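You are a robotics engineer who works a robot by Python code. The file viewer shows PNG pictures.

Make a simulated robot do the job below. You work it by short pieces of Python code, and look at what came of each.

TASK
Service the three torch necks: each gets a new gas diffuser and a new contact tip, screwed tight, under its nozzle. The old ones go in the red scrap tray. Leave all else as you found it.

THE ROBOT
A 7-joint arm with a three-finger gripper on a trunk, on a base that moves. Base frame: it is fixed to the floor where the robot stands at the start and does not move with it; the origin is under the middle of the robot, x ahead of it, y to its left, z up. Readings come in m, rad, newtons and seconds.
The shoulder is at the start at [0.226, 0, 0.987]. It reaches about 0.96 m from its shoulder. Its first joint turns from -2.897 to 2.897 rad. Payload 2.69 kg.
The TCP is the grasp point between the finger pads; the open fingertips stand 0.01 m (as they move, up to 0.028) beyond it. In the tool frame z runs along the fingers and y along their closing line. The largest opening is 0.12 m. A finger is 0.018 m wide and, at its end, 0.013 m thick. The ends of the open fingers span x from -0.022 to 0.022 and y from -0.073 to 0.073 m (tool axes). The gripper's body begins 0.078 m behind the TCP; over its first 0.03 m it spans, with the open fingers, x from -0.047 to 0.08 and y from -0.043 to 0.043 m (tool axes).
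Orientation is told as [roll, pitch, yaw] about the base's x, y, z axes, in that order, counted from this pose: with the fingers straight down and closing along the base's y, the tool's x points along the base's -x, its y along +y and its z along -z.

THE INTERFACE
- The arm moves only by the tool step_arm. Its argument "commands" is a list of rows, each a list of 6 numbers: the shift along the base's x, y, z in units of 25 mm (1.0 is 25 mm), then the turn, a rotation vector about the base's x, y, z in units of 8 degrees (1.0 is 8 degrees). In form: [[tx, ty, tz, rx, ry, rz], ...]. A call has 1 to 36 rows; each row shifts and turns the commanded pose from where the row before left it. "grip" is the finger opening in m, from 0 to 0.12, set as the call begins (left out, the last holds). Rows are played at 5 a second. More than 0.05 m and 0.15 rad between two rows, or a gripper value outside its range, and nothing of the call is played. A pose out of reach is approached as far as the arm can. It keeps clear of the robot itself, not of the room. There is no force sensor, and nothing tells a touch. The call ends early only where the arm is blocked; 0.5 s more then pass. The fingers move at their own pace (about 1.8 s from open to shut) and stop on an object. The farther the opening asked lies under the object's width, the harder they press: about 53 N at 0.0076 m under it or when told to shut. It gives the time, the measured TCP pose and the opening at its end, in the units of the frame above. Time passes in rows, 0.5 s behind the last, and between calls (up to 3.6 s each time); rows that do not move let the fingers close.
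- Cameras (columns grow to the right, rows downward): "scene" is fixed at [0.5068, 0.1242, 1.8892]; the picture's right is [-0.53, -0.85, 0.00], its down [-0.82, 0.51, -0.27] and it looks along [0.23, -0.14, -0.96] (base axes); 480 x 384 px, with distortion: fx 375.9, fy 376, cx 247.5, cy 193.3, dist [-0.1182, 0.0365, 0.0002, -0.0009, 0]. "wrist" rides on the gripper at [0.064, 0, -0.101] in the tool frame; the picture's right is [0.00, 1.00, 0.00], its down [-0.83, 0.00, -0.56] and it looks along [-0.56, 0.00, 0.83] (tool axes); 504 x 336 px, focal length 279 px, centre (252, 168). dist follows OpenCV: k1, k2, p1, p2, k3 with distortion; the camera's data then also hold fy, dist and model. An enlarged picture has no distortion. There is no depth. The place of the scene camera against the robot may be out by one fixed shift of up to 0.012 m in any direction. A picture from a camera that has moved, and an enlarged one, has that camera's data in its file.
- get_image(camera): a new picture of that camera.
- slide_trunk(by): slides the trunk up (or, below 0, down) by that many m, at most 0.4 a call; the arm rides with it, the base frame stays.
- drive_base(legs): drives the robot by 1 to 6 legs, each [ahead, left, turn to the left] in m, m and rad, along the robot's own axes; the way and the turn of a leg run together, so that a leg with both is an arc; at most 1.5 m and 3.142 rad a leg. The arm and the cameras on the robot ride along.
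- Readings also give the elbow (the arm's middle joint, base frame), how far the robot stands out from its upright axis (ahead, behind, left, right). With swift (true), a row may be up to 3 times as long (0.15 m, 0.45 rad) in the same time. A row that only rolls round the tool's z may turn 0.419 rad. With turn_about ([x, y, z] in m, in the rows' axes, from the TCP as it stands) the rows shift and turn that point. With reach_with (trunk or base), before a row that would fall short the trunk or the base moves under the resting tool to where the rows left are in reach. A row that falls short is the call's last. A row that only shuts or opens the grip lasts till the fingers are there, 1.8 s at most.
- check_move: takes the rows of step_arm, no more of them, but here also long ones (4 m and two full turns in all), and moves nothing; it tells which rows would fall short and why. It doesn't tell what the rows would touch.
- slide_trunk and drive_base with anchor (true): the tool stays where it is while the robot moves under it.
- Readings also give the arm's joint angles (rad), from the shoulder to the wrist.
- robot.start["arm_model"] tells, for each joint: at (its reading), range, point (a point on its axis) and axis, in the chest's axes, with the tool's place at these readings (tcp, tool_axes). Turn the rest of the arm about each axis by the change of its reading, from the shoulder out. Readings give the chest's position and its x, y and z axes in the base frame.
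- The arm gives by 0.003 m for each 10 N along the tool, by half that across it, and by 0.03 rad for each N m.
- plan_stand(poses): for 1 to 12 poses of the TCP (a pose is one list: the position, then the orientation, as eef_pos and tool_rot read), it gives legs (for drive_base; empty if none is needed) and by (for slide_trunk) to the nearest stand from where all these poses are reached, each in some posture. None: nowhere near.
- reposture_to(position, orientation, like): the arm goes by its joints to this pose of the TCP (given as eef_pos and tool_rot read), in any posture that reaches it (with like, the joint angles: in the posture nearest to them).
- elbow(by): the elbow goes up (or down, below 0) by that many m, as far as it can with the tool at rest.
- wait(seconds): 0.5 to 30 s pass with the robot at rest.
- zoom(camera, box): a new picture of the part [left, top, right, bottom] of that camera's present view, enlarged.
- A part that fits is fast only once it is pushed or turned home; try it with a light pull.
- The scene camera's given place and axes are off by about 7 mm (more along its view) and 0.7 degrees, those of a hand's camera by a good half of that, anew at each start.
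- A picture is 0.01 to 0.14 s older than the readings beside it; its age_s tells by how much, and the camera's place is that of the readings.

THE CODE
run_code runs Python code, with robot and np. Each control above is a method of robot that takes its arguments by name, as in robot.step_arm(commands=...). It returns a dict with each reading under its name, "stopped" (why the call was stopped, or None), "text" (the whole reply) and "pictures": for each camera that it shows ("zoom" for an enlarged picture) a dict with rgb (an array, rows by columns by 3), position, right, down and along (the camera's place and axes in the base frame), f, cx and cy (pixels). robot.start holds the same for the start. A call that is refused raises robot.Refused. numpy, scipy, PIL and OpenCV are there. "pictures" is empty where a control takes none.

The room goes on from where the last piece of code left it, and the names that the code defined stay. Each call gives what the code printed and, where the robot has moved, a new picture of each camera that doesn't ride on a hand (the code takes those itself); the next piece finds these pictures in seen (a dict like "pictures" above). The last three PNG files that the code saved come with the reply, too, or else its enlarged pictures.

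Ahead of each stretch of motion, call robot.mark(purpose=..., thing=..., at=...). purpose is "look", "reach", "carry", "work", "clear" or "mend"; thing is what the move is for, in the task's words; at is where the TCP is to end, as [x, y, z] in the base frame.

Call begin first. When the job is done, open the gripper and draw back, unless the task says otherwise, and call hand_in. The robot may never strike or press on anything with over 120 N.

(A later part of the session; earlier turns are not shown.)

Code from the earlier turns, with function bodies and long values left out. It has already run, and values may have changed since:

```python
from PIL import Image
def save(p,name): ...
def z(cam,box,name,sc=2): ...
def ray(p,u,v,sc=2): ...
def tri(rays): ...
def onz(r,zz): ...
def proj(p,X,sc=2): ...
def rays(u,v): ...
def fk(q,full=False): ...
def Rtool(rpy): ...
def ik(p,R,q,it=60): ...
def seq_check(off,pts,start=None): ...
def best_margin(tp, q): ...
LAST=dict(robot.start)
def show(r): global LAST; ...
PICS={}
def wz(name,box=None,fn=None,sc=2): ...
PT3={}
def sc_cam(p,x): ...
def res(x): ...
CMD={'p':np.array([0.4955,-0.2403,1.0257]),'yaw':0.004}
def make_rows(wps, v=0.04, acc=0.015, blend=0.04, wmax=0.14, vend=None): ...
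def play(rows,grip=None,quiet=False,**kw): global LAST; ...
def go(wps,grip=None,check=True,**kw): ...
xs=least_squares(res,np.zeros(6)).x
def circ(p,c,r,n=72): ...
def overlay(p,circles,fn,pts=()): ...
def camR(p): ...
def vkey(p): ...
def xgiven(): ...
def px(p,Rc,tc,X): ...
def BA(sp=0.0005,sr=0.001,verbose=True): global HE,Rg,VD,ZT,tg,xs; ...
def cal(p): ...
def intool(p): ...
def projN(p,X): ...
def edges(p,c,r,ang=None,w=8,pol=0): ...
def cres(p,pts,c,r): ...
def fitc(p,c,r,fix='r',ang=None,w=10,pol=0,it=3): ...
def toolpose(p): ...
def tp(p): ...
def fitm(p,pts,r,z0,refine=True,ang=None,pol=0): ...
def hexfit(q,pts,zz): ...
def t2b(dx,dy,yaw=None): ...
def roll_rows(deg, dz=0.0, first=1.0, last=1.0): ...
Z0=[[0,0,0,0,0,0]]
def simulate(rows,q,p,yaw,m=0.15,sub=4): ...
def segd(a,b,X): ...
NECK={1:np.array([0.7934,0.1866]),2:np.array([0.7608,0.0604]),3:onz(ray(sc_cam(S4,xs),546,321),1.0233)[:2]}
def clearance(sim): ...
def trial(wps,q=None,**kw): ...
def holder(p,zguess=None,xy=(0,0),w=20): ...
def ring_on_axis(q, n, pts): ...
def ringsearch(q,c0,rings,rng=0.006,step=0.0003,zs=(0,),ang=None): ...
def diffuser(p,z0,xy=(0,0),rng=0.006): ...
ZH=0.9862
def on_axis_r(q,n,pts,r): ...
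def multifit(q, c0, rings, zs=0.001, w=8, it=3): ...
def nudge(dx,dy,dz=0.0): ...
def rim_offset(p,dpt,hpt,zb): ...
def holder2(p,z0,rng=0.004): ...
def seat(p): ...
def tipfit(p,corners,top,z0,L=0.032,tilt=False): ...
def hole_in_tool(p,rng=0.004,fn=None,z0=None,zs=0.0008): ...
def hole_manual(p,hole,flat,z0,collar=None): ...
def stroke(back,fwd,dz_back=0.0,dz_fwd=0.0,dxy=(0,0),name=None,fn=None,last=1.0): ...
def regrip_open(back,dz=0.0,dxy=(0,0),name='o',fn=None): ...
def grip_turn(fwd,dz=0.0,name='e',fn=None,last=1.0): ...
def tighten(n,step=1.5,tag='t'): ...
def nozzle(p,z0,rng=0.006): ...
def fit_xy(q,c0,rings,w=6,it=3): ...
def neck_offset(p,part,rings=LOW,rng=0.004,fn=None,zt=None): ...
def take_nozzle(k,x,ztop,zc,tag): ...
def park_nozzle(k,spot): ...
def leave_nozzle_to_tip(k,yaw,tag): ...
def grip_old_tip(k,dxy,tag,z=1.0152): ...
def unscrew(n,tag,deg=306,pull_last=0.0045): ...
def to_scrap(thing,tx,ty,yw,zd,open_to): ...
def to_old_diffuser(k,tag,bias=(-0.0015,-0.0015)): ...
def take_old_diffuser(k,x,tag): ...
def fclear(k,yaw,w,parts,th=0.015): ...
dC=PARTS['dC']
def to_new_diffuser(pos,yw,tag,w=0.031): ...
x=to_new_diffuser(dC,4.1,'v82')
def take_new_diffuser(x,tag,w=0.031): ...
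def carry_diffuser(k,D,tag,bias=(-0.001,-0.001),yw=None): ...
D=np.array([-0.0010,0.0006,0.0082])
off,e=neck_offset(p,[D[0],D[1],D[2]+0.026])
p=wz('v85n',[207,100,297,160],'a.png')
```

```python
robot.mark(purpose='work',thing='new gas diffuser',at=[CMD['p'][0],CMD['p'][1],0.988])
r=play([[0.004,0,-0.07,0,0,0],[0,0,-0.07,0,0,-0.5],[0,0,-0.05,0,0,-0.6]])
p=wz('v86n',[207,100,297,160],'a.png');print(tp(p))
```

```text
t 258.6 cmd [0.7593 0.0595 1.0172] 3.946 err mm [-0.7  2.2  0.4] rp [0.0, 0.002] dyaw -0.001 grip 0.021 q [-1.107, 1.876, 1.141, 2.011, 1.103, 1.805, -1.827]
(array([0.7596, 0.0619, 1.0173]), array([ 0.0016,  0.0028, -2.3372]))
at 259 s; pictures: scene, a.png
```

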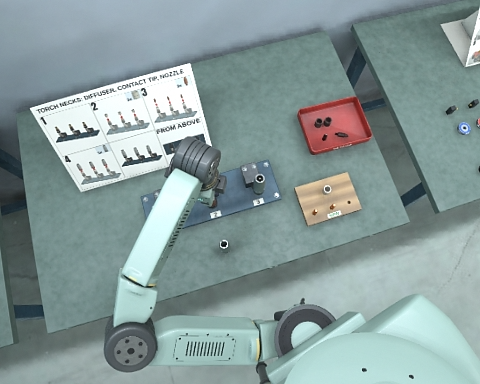

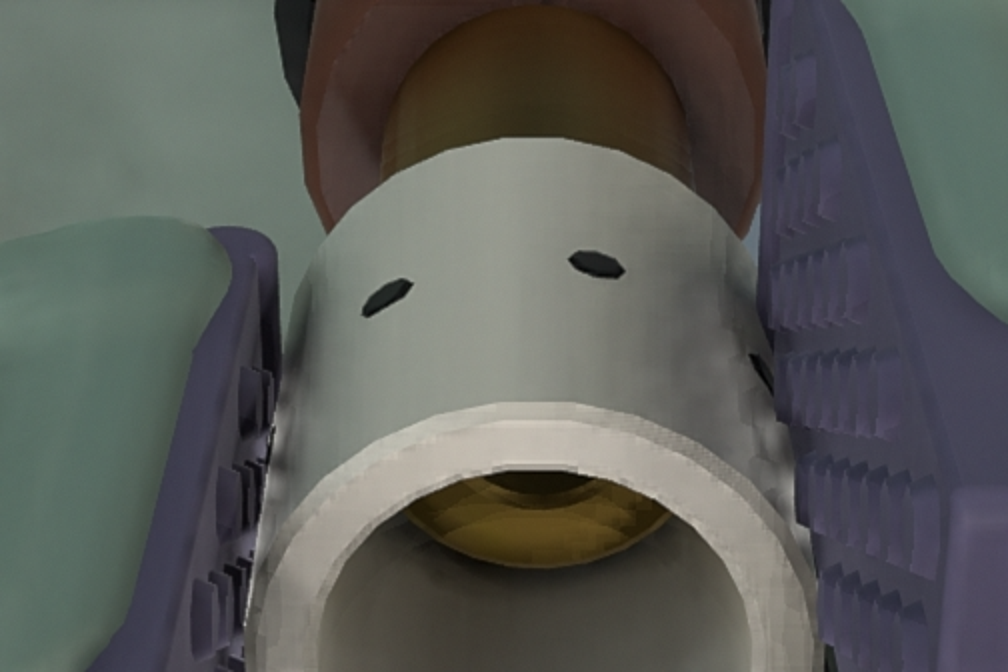

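```python
def seat_diffuser(tag,zc=0.9873):
    r=go([[CMD['p'][0],CMD['p'][1]+0.0005,zc,CMD['yaw']]],v=0.008,acc=0.004,vend=0.002)
    robot.mark(purpose='clear',thing='new gas diffuser',at=[CMD['p'][0],CMD['p'][1],0.99])
    r=play([[0,0,0.14,0,0,0],[0,0,0,0,0,0]],grip=0.034)
    p=wz(tag,[192,105,312,185],'b.png');h,e,out=seat(p);print(h,e,[(float(a),b.tolist()) for a,b in out])
seat_diffuser('v87')
```

```text
t 260.0 cmd [0.7593 0.06   0.9873] 3.946 err mm [-0.8  1.7  4.8] rp [0.004, 0.004] dyaw 0.001 grip 0.021 q [-1.115, 1.847, 1.185, 2.056, 1.145, 1.765, -1.838]
t 260.8 cmd [0.7593 0.06   0.9908] 3.946 err mm [-1.2  1.4  0.9] rp [0.003, 0.004] dyaw 0.001 grip 0.0344 q [-1.117, 1.847, 1.185, 2.058, 1.143, 1.763, -1.838]
[-0.0012  0.0012  0.004 ] 0.025 [(2.0, [0.9, -0.4]), (2.5, [0.8, -0.5]), (3.0, [0.5, -0.5]), (3.5, [0.3, -0.5]), (4.0, [0.0, -0.4]), (4.5, [-0.2, -0.4]), (5.0, [-0.5, -0.4]), (5.5, [-0.8, -0.3]), (6.0, [-0.9, -0.3])]
at 261 s; pictures: scene, b.png
```

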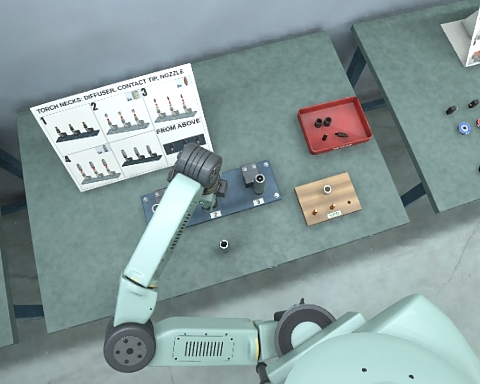

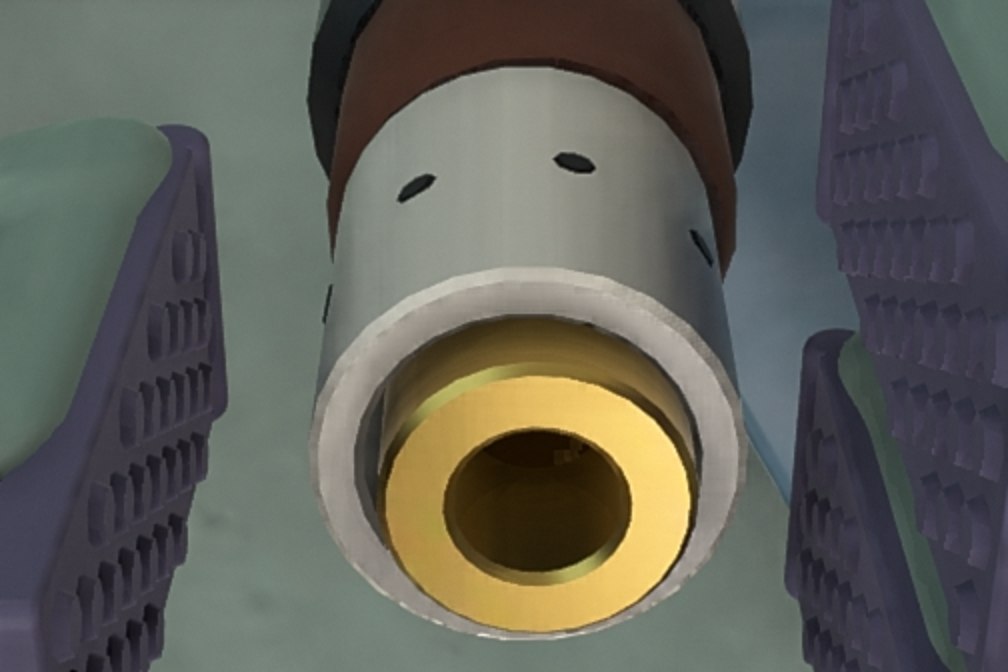

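```python
def to_new_tip(pos,tag,yw=3.945):
    c=CMD['p'].copy()
    robot.mark(purpose='reach',thing='new contact tip',at=[pos[0],pos[1],0.902])
    mid=[pos[0]+0.03,pos[1]+0.06,1.072,yw]
    wps=[[c[0],c[1],1.072,CMD['yaw']],mid,[pos[0],pos[1],0.99,yw],[pos[0],pos[1],0.901,yw]]
    sim=trial(wps,blend=[0.035,0.05,0.04])
    r=go(wps,blend=[0.035,0.05,0.04],vend=0.004)
    p=wz(tag,[207,90,297,150],'a.png');print(tp(p));wz(tag+'w',None,'b.png');return p
p=to_new_tip(PT3['tC'][:2]+[-0.001,-0.001],'v88')
```

```text
14 [-0.45  1.95  1.38  2.34  1.17  1.44 -2.69] elbow [0.686 0.166 1.169] clear (np.float64(0.155), 3, 4, array([ 0.603, -0.184,  0.901]))
t 264.3 cmd [ 0.6035 -0.1843  0.901 ] 3.945 err mm [ 1.4 -1.2 -0.9] rp [0.001, 0.0] dyaw 0.003 grip 0.0344 q [-0.443, 1.901, 1.368, 2.337, 1.196, 1.482, -2.714]
(array([ 0.604 , -0.1831,  0.9006]), array([ 0.0019,  0.0021, -2.3356]))
at 264 s; pictures: scene, a.png, b.png
```

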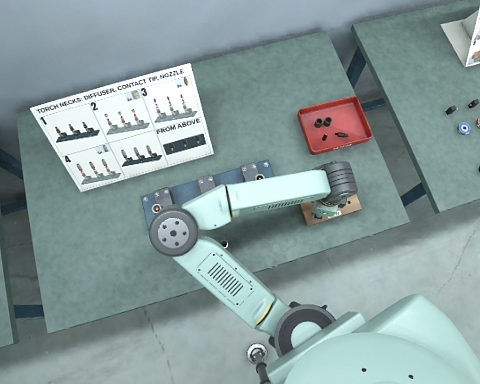

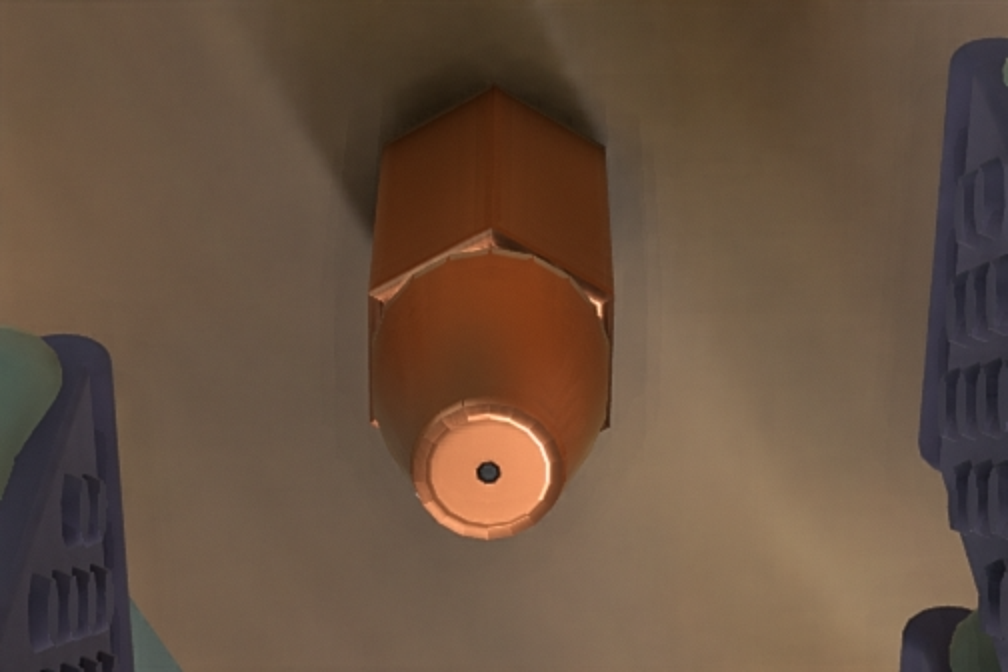

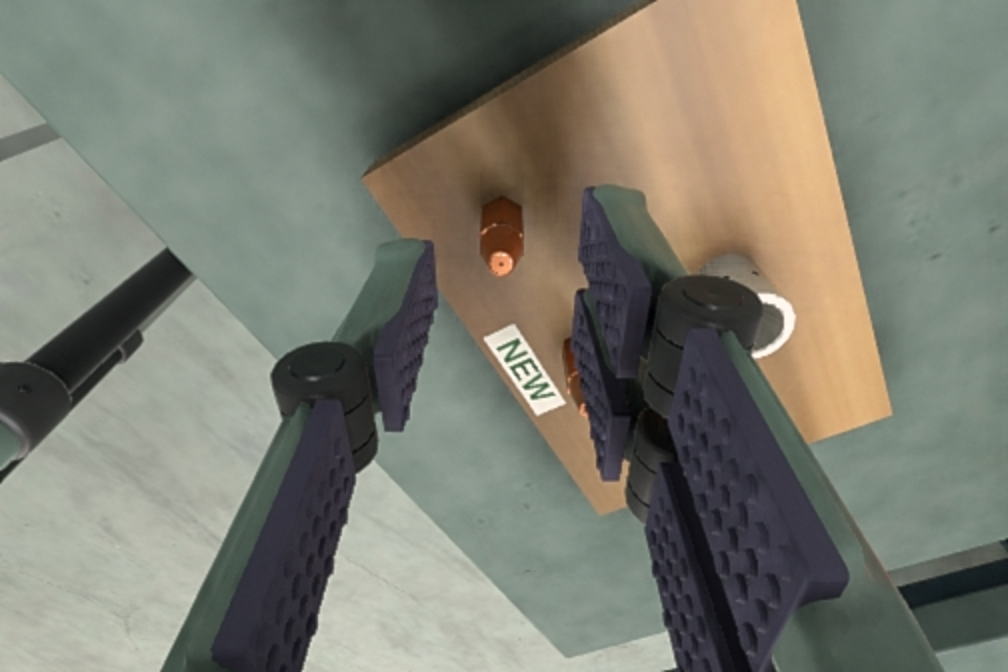

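```python
x,e=tipfit(p,[(384,148),(495,85),(605,146)],(488,472),0.9003-0.8343);print(x,e)
def down_to_tip(x,tag):
    yw=CMD['yaw'];xy=CMD['p'][:2]+t2b((x[0]+0.0004)*0.8,(x[1]-0.0004)*0.8);zt=CMD['p'][2]-(x[2]-0.0302)
    robot.mark(purpose='reach',thing='new contact tip',at=[xy[0],xy[1],zt])
    r=go([[xy[0],xy[1],0.89,yw],[xy[0],xy[1],zt,yw]],grip=0.024,v=0.012,acc=0.006,vend=0.003)
    p=wz(tag,[192,110,312,190],'a.png');print(tp(p));return p
p=down_to_tip(x,'v89')
```

```text
[-0.0008 -0.0012  0.0666 -0.0038] [-1.  -0.5 -0.8 -0.2  0.3  0.8  1.3 -0.   0.6]
t 265.6 cmd [ 0.6023 -0.1837  0.8646] 3.945 err mm [-1.1  0.9  1.1] rp [0.001, 0.0] dyaw 0.003 grip 0.0244 q [-0.431, 1.874, 1.463, 2.374, 1.281, 1.428, -2.74]
(array([ 0.6016, -0.1814,  0.8652]), array([ 0.001 ,  0.0004, -2.3366]))
at 266 s; pictures: scene, a.png
```

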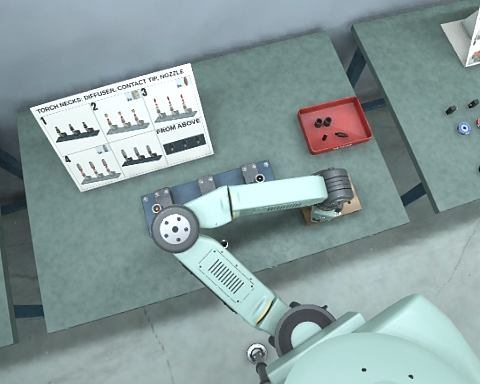

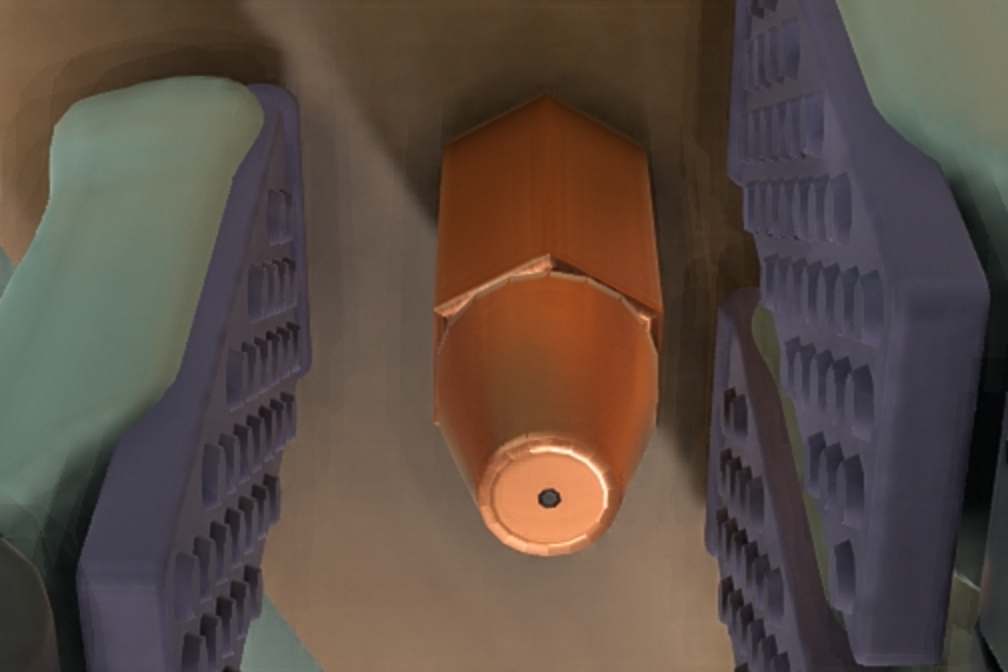

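```python
x,e=tipfit(p,[(443,149),(547,93),(649,149)],(549,498),0.031);print(x,e)
def lift_tip_to(k,x,yaw,tag,bias=(-0.001,-0.001)):
    d=t2b((x[0]+0.0004)*0.6,(x[1]-0.0005)*0.6)/0.025
    r=play([[d[0],d[1],0,0,0,0]]+Z0*2,grip=0.0)
    if not 0.009<r['grip_width']<0.0135:return
    c=CMD['p'].copy();n=NECK[k]+bias;y0=CMD['yaw']
    robot.mark(purpose='carry',thing='new contact tip',at=[n[0],n[1],1.032])
    wps=[[c[0],c[1],0.96,y0],[c[0]+0.35*(n[0]-c[0]),c[1]+0.35*(n[1]-c[1]),1.08,y0+0.3*(yaw-y0)],[n[0],n[1],1.08,yaw],[n[0],n[1],1.032,yaw]]
    rows=[[0,0,0.15,0,0,0],[0,0,0.3,0,0,0]];CMD['p']=c+[0,0,0.01125]
    rows+=make_rows(wps,blend=[0.04,0.05,0.03],vend=0.003);CMD['p']=c
    sim=simulate(rows,r['joint angles'],c,y0);print([round(float(s_[0][6]),2) for s_ in sim],clearance(sim))
    t=robot.check_move(commands=rows)['text']
    if 'every row' not in t:print(t);return
    r=play(rows)
    p=wz(tag+'n',[207,78,297,138],'a.png');print(tp(p));wz(tag+'d',[192,110,312,190],'b.png');return p
p=lift_tip_to(2,x,4.99,'v90')
```

```text
[-0.0003  0.0018  0.0316  0.0065] [ 0.5 -1.4 -0.5  0.5 -1.7 -0.1  1.4  0.8  0.6]
t 267.2 cmd [ 0.6029 -0.1841  0.8646] 3.945 err mm [-1.6  1.3  1. ] rp [0.001, 0.0] dyaw 0.003 grip 0.0112 q [-0.431, 1.874, 1.463, 2.374, 1.281, 1.428, -2.74]
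[-2.73, -2.73, -2.72, -2.7, -2.68, -2.67, -2.67, -2.67, -2.68, -2.7, -2.73, -2.76, -2.79, -2.81, -2.84, -2.85, -2.85] (np.float64(0.127), 3, 4, array([ 0.603, -0.184,  0.868]))
t 270.9 cmd [0.7598 0.0594 1.032 ] 4.99 err mm [-0.7  0.3  0.8] rp [0.002, 0.005] dyaw 0.007 grip 0.0108 q [-1.134, 1.976, 1.162, 1.977, 1.033, 1.756, -2.827]
(array([0.7604, 0.0593, 1.0335]), array([ 0.0028,  0.0058, -1.2883]))
at 271 s; pictures: scene, a.png, b.png
```

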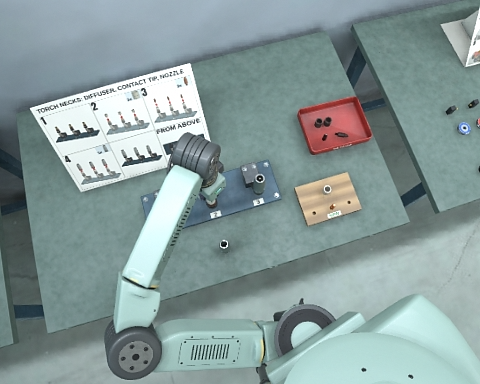

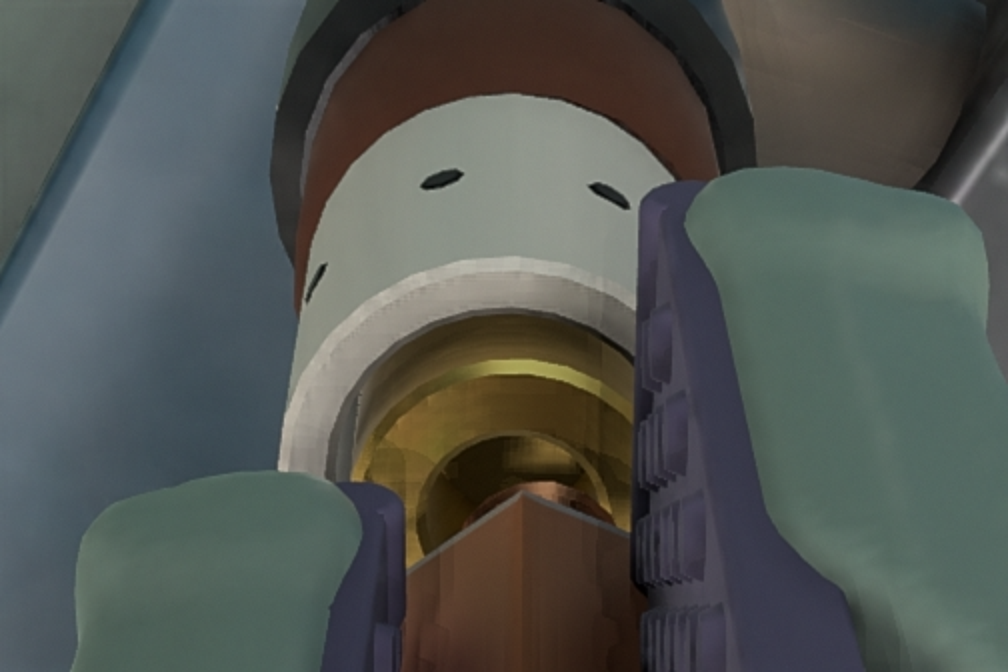

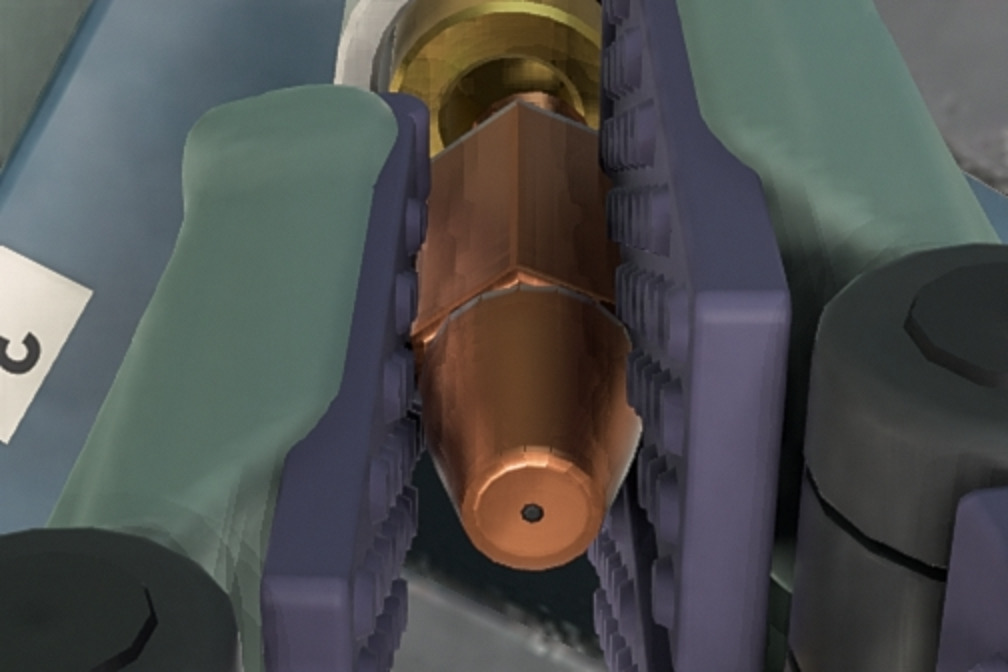

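```python
T,e=tipfit(PICS['v90d'],[(431,159),(520,99),None],(532,512),0.0305);print(T,e)
p=PICS['v90n'];zt=(toolpose(p)[0][2]+p['eef_pos'][2])/2
h,e=hole_manual(p,[(515,430),(455,450),(578,452),(417,520),(610,515)],[(515,374),(420,405),(600,400)],zt-ZH);print(h,e)
qt=intool(p);print('stub near edge',[onz(ray(qt,536,482),T[2]+zz) for zz in (0.0068,0.0075)])
print('neck1 ref',[onz(ray(intool(PICS['v50n']),535,482),0.0292+zz) for zz in (0.0068,0.0075)])
```

```text
[-0.0001  0.001   0.0303 -0.0661] [-4.   0.6  2.3  0.5  1.4 -1.  -0.2]
[-0.0023 -0.0001  0.047 ] [ 0.5 -0.2  0.6  0.4 -0.   0.2 -0.6 -0.7  0.1]
stub near edge [array([0.0042, 0.0009, 0.0371]), array([0.0039, 0.0009, 0.0378])]
neck1 ref [array([0.0047, 0.0008, 0.036 ]), array([0.0044, 0.0008, 0.0367])]
at 271 s; pictures: none, as the robot has not moved
```

```python
d=t2b(-0.0021,-0.0008)
r=play([[d[0]*0.6/0.025,d[1]*0.6/0.025,-0.11,0,0,0],[d[0]*0.4/0.025,d[1]*0.4/0.025,-0.11,0,0,0],[0,0,-0.07,0,0,0],[0,0,-0.03,0,0,0]])
p=wz('v91n',[222,96,282,136],'a.png');print(tp(p))
```

```text
t 271.8 cmd [0.7596 0.0572 1.024 ] 4.99 err mm [-0.   0.5  4.1] rp [0.007, 0.004] dyaw 0.006 grip 0.0108 q [-1.129, 1.972, 1.169, 1.988, 1.04, 1.744, -2.836]
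(array([0.7598, 0.0569, 1.0278]), array([ 0.0055,  0.0051, -1.2868]))
at 272 s; pictures: scene, a.png
```

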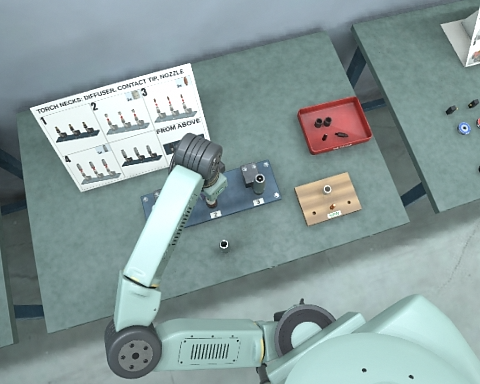

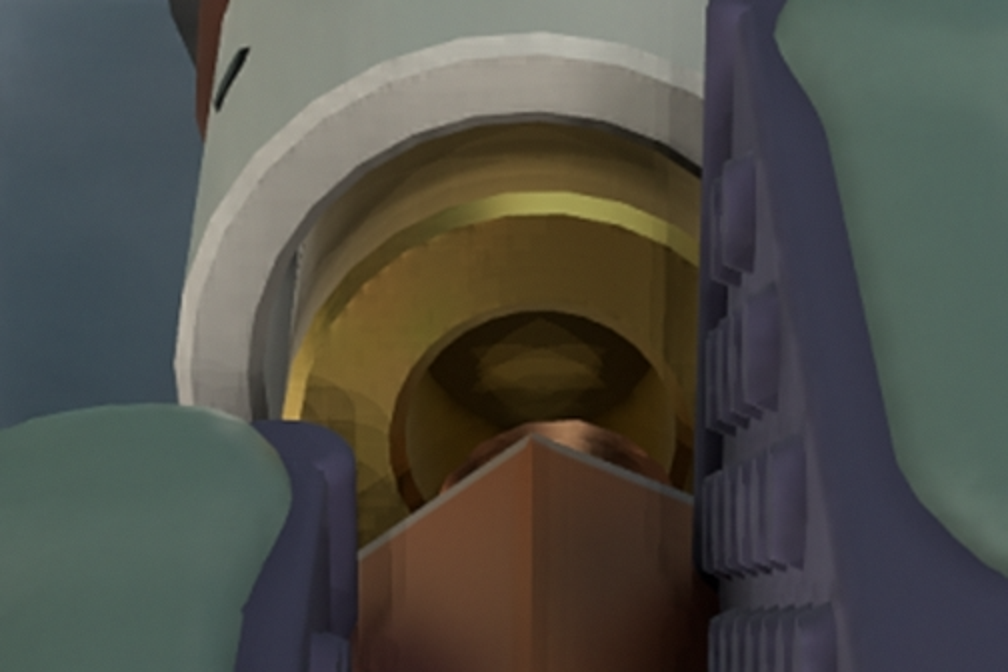

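```python
p=PICS['v91n'];zt=(toolpose(p)[0][2]+p['eef_pos'][2])/2
for z0 in (zt-ZH,zt-ZH-0.002):
    h,e=hole_manual(p,[(540,304),(460,324),(620,323),(390,445),(405,385),(690,430)],[(540,214),(400,252),(660,243),(302,420)],z0);print(h,e)
qt=intool(p);print('stub near edge',[onz(ray(qt,560,420),T[2]+zz) for zz in (0.0068,0.008,0.009,0.010)])
pd=wz('v91d',[192,110,312,190],'a.png')
S10=z('scene',[322,124,356,146],'b.png');qs=sc_cam(S10,xs)
```

```text
[0.0013 0.0006 0.0419] [-0.4  0.2  0.1  0.2 -0.4 -0.2 -0.1  1.  -0.2 -0.8  0.2]
[0.0019 0.0006 0.0402] [-0.2  0.5  0.1 -0.2 -0.4 -1.  -0.2  0.9 -0.5 -1.4  0.7]
stub near edge [array([0.0042, 0.0011, 0.0371]), array([0.0037, 0.0011, 0.0383]), array([0.0032, 0.0011, 0.0393]), array([0.0028, 0.0011, 0.0403])]
at 272 s; pictures: a.png, b.png
```

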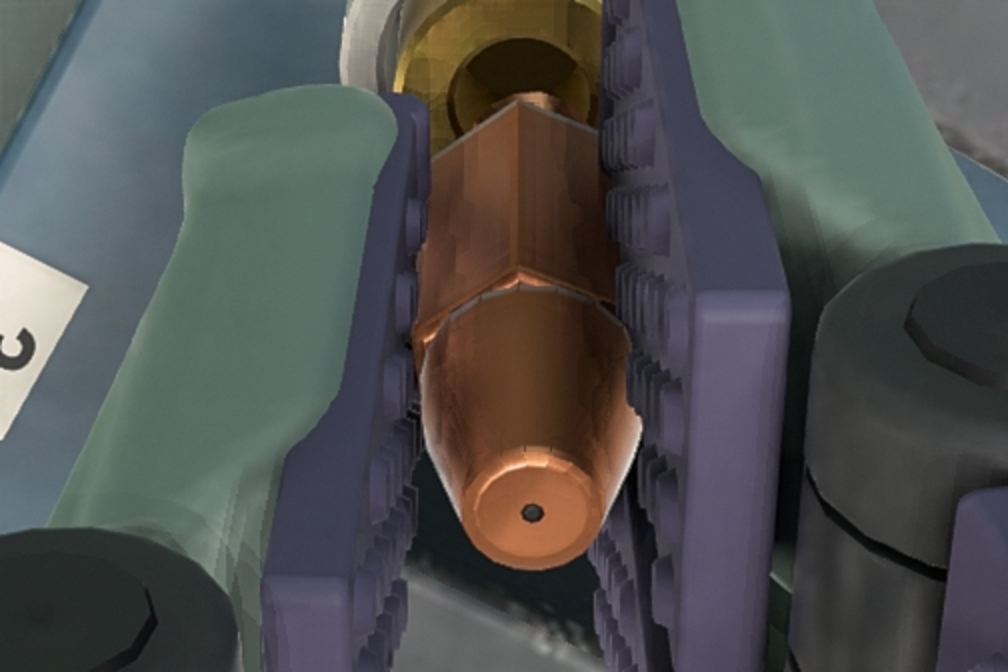

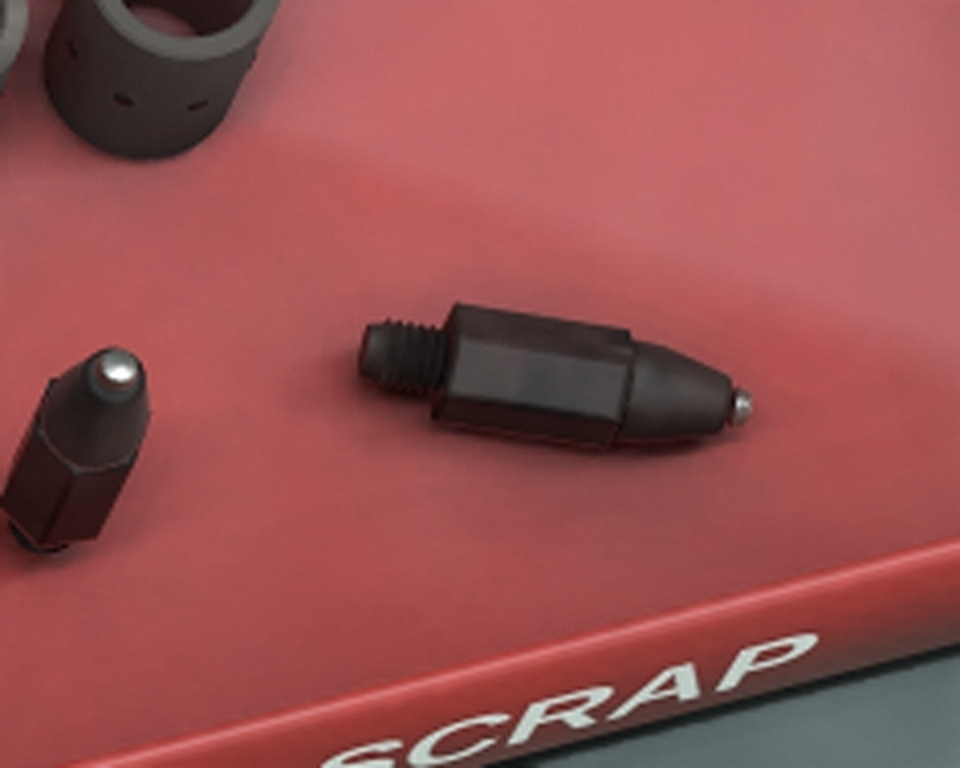

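```python
d=t2b(0.0009,-0.0002)/0.025
r=play([[d[0]*0.6,d[1]*0.6,-0.01,0,0,0],[d[0]*0.4,d[1]*0.4,-0.01,0,0,0]])
p=wz('v92n',[222,96,282,136],'a.png');print(tp(p))
```

```text
t 272.3 cmd [0.7592 0.058  1.0235] 4.99 err mm [ 0.2 -0.2  4.6] rp [0.008, 0.001] dyaw 0.005 grip 0.0108 q [-1.133, 1.972, 1.168, 1.99, 1.042, 1.742, -2.836]
(array([0.7594, 0.0564, 1.0286]), array([ 0.0075,  0.0011, -1.2877]))
at 272 s; pictures: scene, a.png
```

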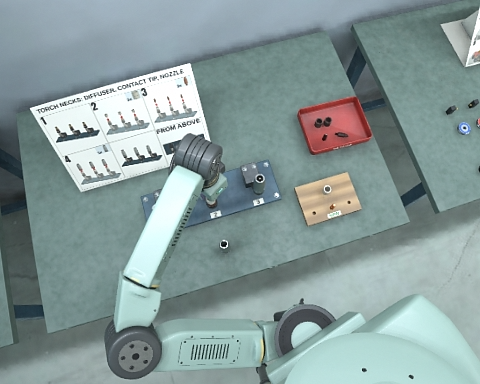

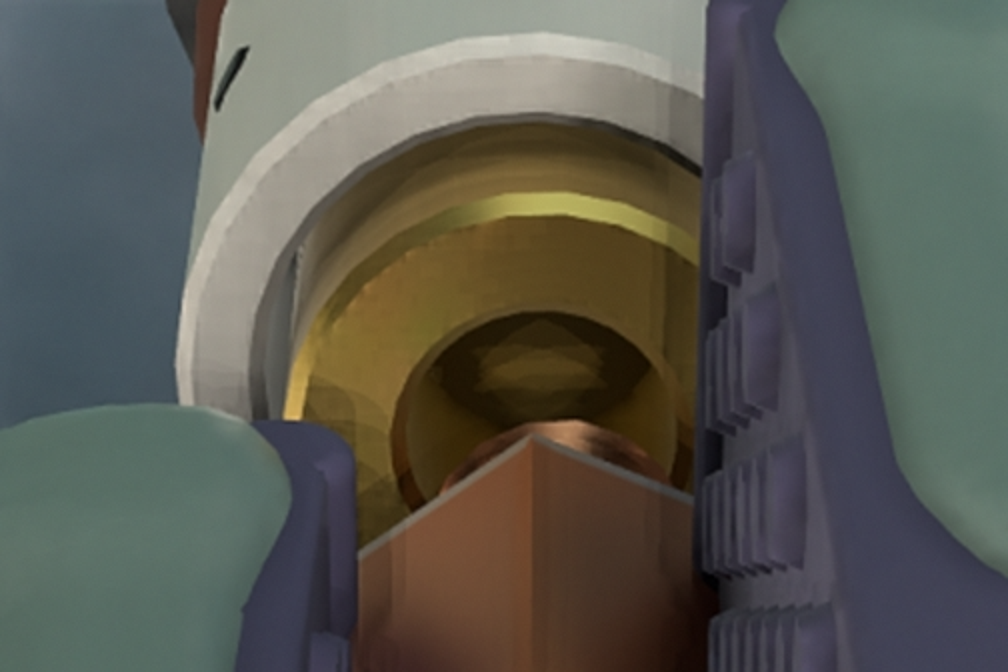

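```python
robot.mark(purpose='mend',thing='new contact tip',at=[CMD['p'][0],CMD['p'][1]+0.0007,1.0258])
d=t2b(0.0006,-0.0001)/0.025
r=play([[0,0,0.09,0,0,0],[d[0],d[1],0,0,0,-0.5],[0,0,0,0,0,-0.5]])
p=wz('v93n',[222,96,282,136],'a.png');print(tp(p))
```

```text
t 273.4 cmd [0.7589 0.0585 1.0258] 4.85 err mm [0.2 1.5 0.1] rp [0.001, 0.003] dyaw -0.0 grip 0.0108 q [-1.127, 1.944, 1.157, 1.995, 1.054, 1.765, -2.702]
(array([0.7585, 0.0592, 1.0261]), array([ 0.0021,  0.002 , -1.4328]))
at 273 s; pictures: scene, a.png
```

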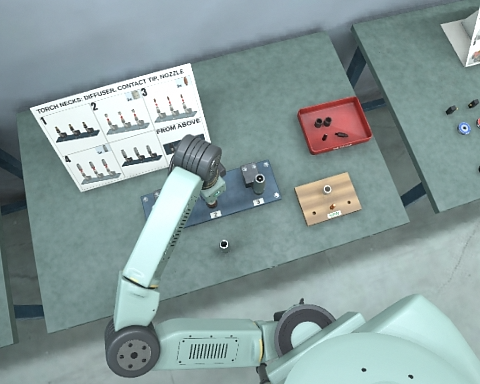

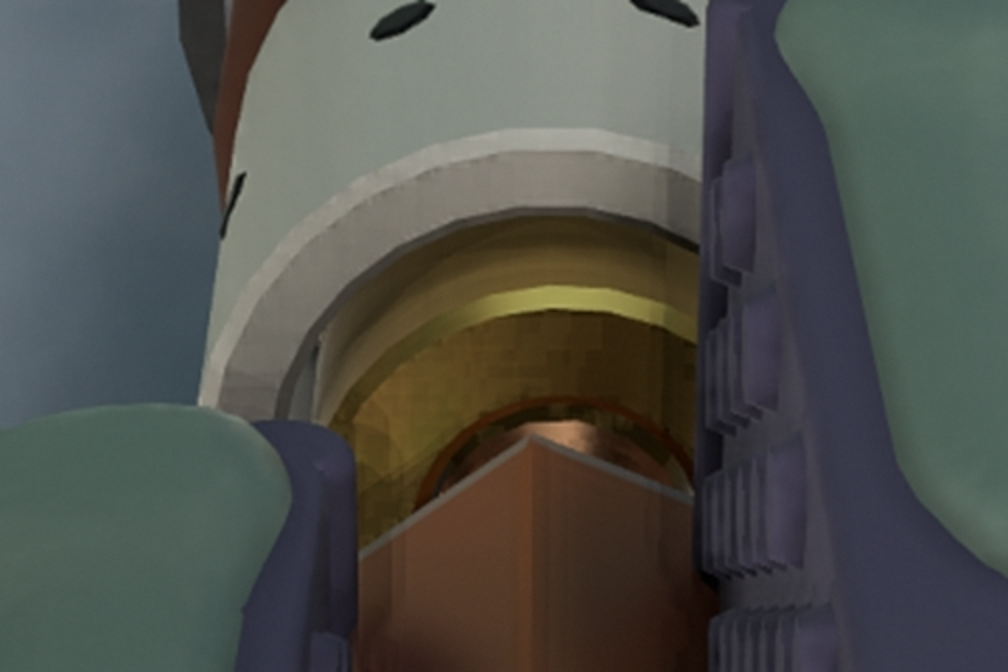

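```python
robot.mark(purpose='work',thing='new contact tip',at=[CMD['p'][0],CMD['p'][1],1.02])
r=play([[0.01,0.005,-0.09,0,0,-0.4],[0.01,0.005,-0.09,0,0,-0.7],[0,0,-0.04,0,0,-1.0]])
p=wz('v94a',[207,94,297,154],'a.png');print(tp(p))
if r['eef_pos'][2]<1.0252:
    r=play(roll_rows(-296,dz=-0.0003))
    p=wz('v94b',[207,94,297,154],'b.png');print(tp(p))
```

```text
t 274.4 cmd [0.7594 0.0588 1.0203] 4.557 err mm [-1.3  0.5  3.6] rp [-0.001, 0.002] dyaw 0.004 grip 0.0108 q [-1.1, 1.883, 1.127, 1.995, 1.091, 1.82, -2.443]
(array([0.7595, 0.0593, 1.0246]), array([ 0.0014,  0.002 , -1.7236]))
t 277.5 cmd [0.7594 0.0588 1.02  ] -0.609 err mm [-1.3  0.3  3.6] rp [0.001, -0.006] dyaw 0.006 grip 0.0108 q [-1.091, 1.861, 1.117, 1.998, 1.105, 1.834, 2.709]
(array([0.7598, 0.0585, 1.0226]), array([ 0.0004, -0.004 , -0.6013]))
at 277 s; pictures: scene, a.png, b.png
```

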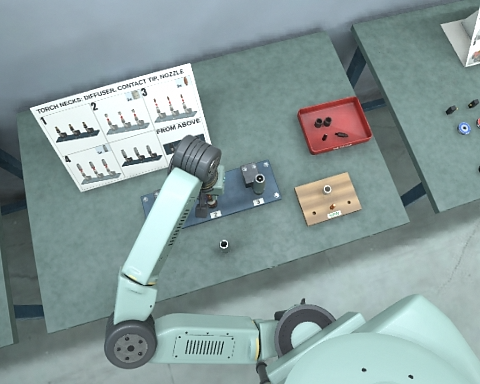

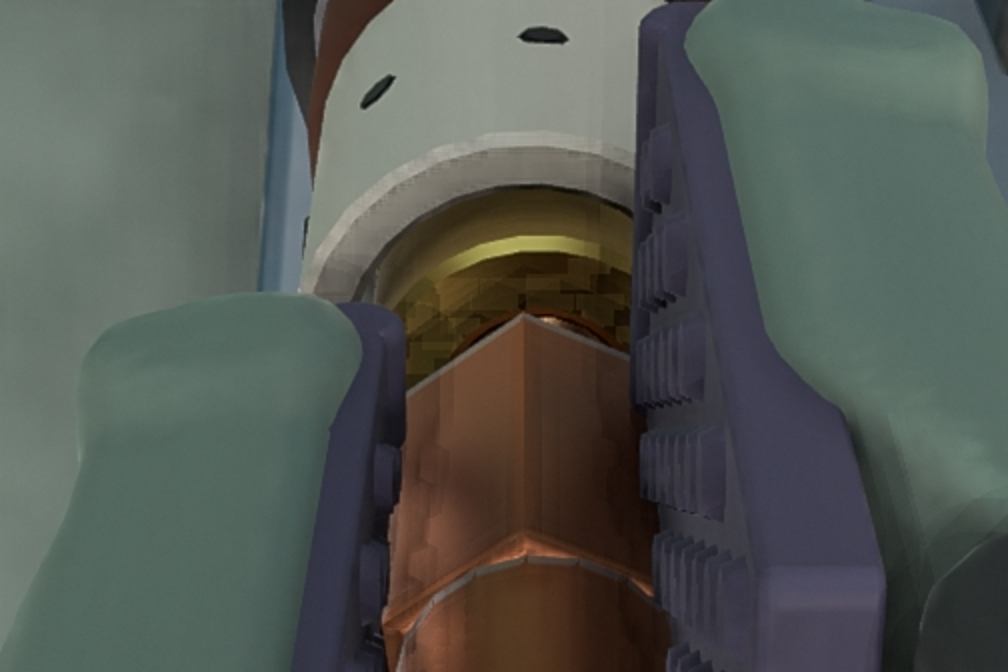

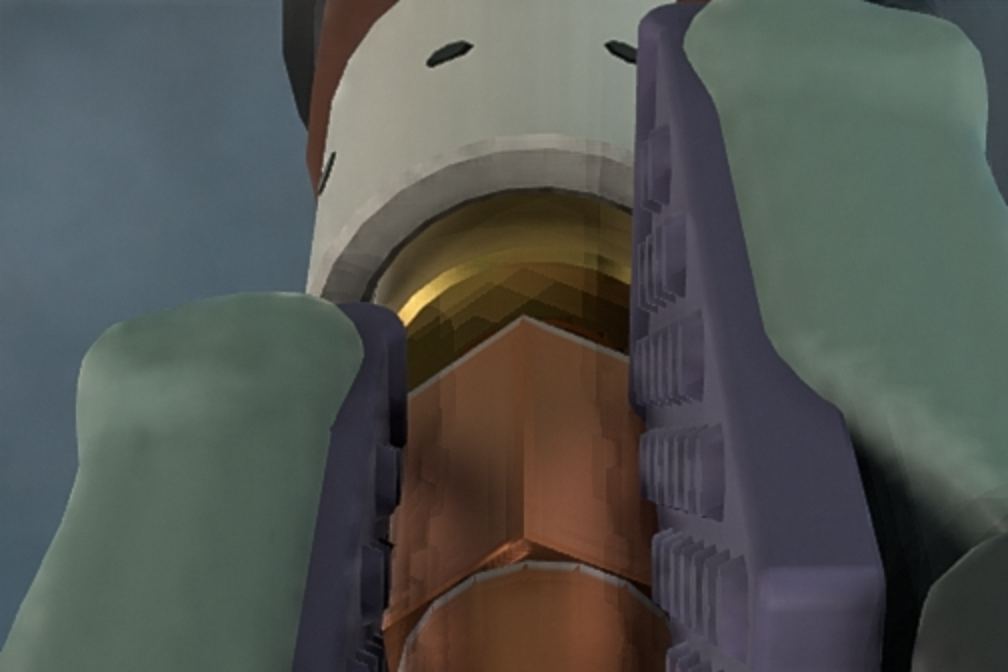

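```python
def screw(n,tag,first=304,deg=300,dz0=-0.001):
    ims=[]
    for i in range(n):
        r=play(Z0+roll_rows(first if i==0 else deg,dz=dz0 if i==0 else 0),grip=0.024,quiet=True)
        if r['stopped']:return
        r=play(Z0*2,grip=0.0,quiet=True)
        r=play(roll_rows(-(first if i==0 else deg),dz=-0.001))
        p=wz('%s_%d'%(tag,i),[207,94,297,154]);ims.append(p['rgb'])
        if r['stopped']:break
    while len(ims)%2:ims.append(ims[-1]*0)
    Image.fromarray(np.vstack([np.hstack(ims[i:i+2]) for i in range(0,len(ims),2)])).save('a.png')
    Image.fromarray(p['rgb']).resize((1008,672),Image.BICUBIC).save('b.png')
screw(3,'v95')
```

```text
t 285.9 cmd [0.7594 0.0588 1.018 ] -0.609 err mm [-0.5  1.6 -1.1] rp [-0.004, -0.003] dyaw -0.004 grip 0.01 q [-1.094, 1.852, 1.122, 2.007, 1.112, 1.827, 2.716]
t 294.5 cmd [0.7594 0.0588 1.017 ] -0.609 err mm [-1.3  0.1  0.1] rp [-0.004, -0.003] dyaw 0.005 grip 0.0091 q [-1.093, 1.841, 1.126, 2.012, 1.119, 1.829, 2.707]
t 302.8 cmd [0.7594 0.0588 1.016 ] -0.609 err mm [-1.   0.6  1. ] rp [0.0, 0.001] dyaw 0.003 grip 0.009 q [-1.091, 1.854, 1.124, 2.007, 1.112, 1.831, 2.709]
at 303 s; pictures: scene, a.png, b.png
```

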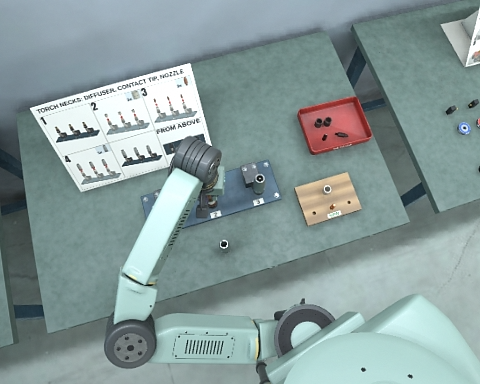

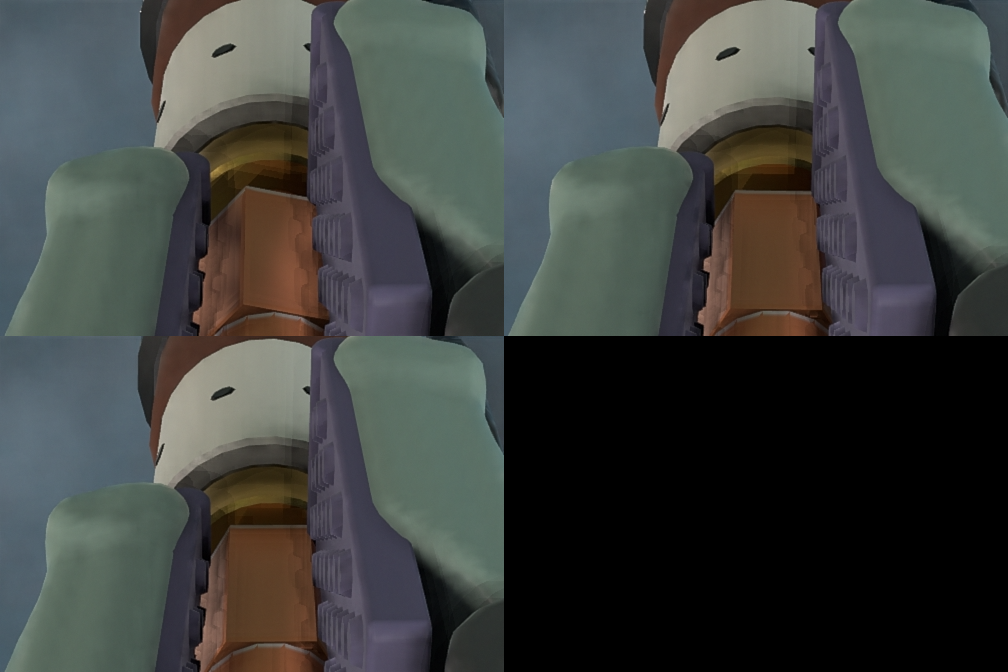

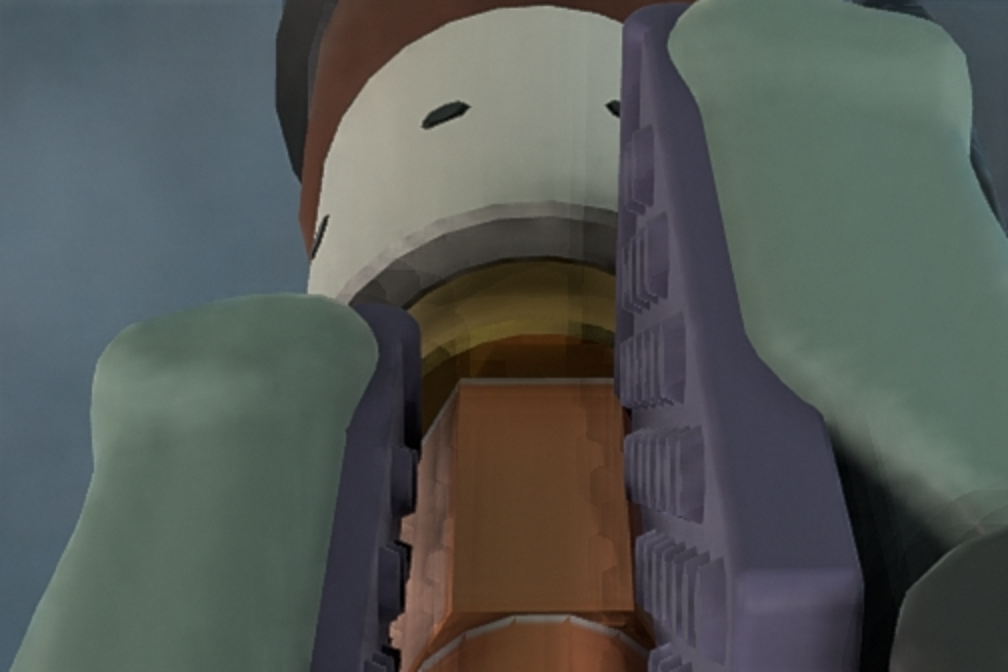

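```python
r=regrip_open(300,dz=0.0,name='v96o',fn='b.png')
r=play(Z0*2,grip=0.0,quiet=True)
r=play(roll_rows(-232,dz=-0.0004))
def tighten(n,step=1.5,tag='t',thr=0.013):
    ims=[];hit=False
    for i in range(n):
        if LAST['joint angles'][6]+np.radians(step*8)>2.93:break
        r=play([[0,0,0,0,0,-step/2]]*2)
        p=wz('%s_%d'%(tag,i),[227,112,287,152]);ims.append(p['rgb'])
        dy=(r['tool_rot'][2]-CMD['yaw']+np.pi)%(2*np.pi)-np.pi
        if r['stopped'] or dy>thr or r['grip_width']>0.0099:break
    while len(ims)%2:ims.append(ims[-1]*0)
    Image.fromarray(np.vstack([np.hstack(ims[i:i+2]) for i in range(0,len(ims),2)])).save('a.png')
tighten(6,tag='v97')
```

```text
t 306.8 cmd [0.7594 0.0588 1.016 ] 4.627 err mm [-0.8  1.5  0.2] rp [0.003, 0.001] dyaw 0.001 grip 0.024 q [-1.154, 1.988, 1.199, 2.014, 1.035, 1.696, -2.457]
  open [0.7589 0.0582 1.0151]
t 311.0 cmd [0.7594 0.0588 1.0156] 0.578 err mm [1.7 1.6 2.3] rp [0.001, -0.01] dyaw 0.007 grip 0.0116 q [-1.105, 1.876, 1.14, 2.011, 1.112, 1.805, 1.532]
t 311.9 cmd [0.7594 0.0588 1.0156] 0.368 err mm [2.  1.4 2.3] rp [-0.003, -0.007] dyaw 0.005 grip 0.0116 q [-1.101, 1.873, 1.138, 2.005, 1.108, 1.808, 1.745]
at 312 s; pictures: scene, b.png, a.png
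```

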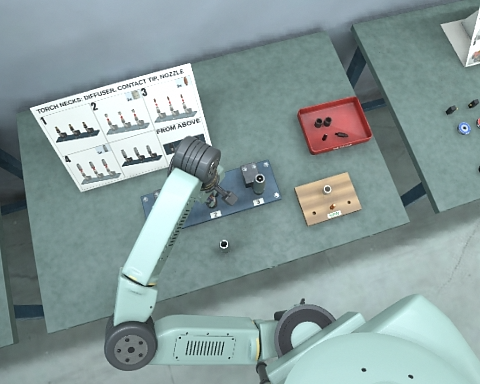

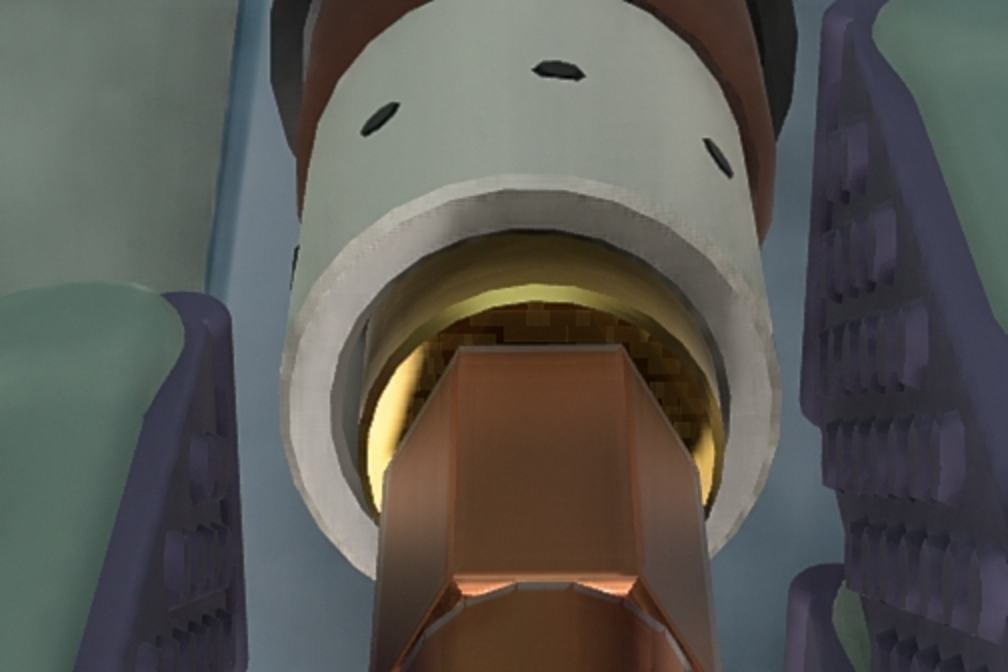

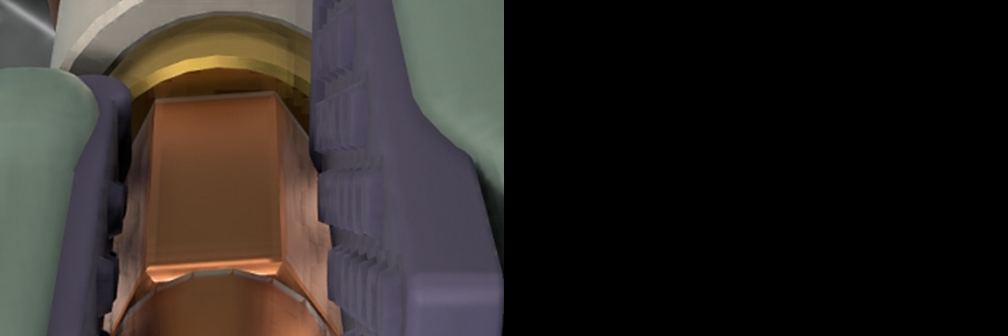

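```python
def tighten(n,step=1.5,tag='t',thr=0.014):
    ims=[]
    for i in range(n):
        if LAST['joint angles'][6]+np.radians(step*8)>2.93:break
        r=play([[0,0,0,0,0,-step/2]]*2)
        p=wz('%s_%d'%(tag,i),[227,108,287,148]);ims.append(p['rgb'])
        dy=(r['tool_rot'][2]-CMD['yaw']+np.pi)%(2*np.pi)-np.pi
        if r['stopped'] or dy>thr:break
    while len(ims)%2:ims.append(ims[-1]*0)
    Image.fromarray(np.vstack([np.hstack(ims[i:i+2]) for i in range(0,len(ims),2)])).save('a.png')
tighten(4,step=2.0,tag='v98')
```

```text
t 312.6 cmd [0.7594 0.0588 1.0156] 0.089 err mm [2.  1.  1.4] rp [0.0, -0.005] dyaw 0.007 grip 0.0116 q [-1.105, 1.878, 1.145, 2.009, 1.105, 1.798, 2.025]
t 313.4 cmd [0.7594 0.0588 1.0156] -0.19 err mm [-0.8  1.2  2.8] rp [-0.003, -0.001] dyaw 0.008 grip 0.0111 q [-1.112, 1.892, 1.15, 2.007, 1.091, 1.787, 2.309]
t 314.2 cmd [0.7594 0.0588 1.0156] -0.469 err mm [-0.9  1.3  2.8] rp [-0.001, -0.002] dyaw 0.01 grip 0.0111 q [-1.089, 1.841, 1.121, 2.009, 1.121, 1.836, 2.557]
t 314.9 cmd [0.7594 0.0588 1.0156] -0.749 err mm [-1.1  1.5  2.7] rp [-0.006, -0.003] dyaw 0.005 grip 0.0098 q [-1.082, 1.826, 1.115, 2.011, 1.127, 1.848, 2.84]
at 315 s; pictures: scene, a.png
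```

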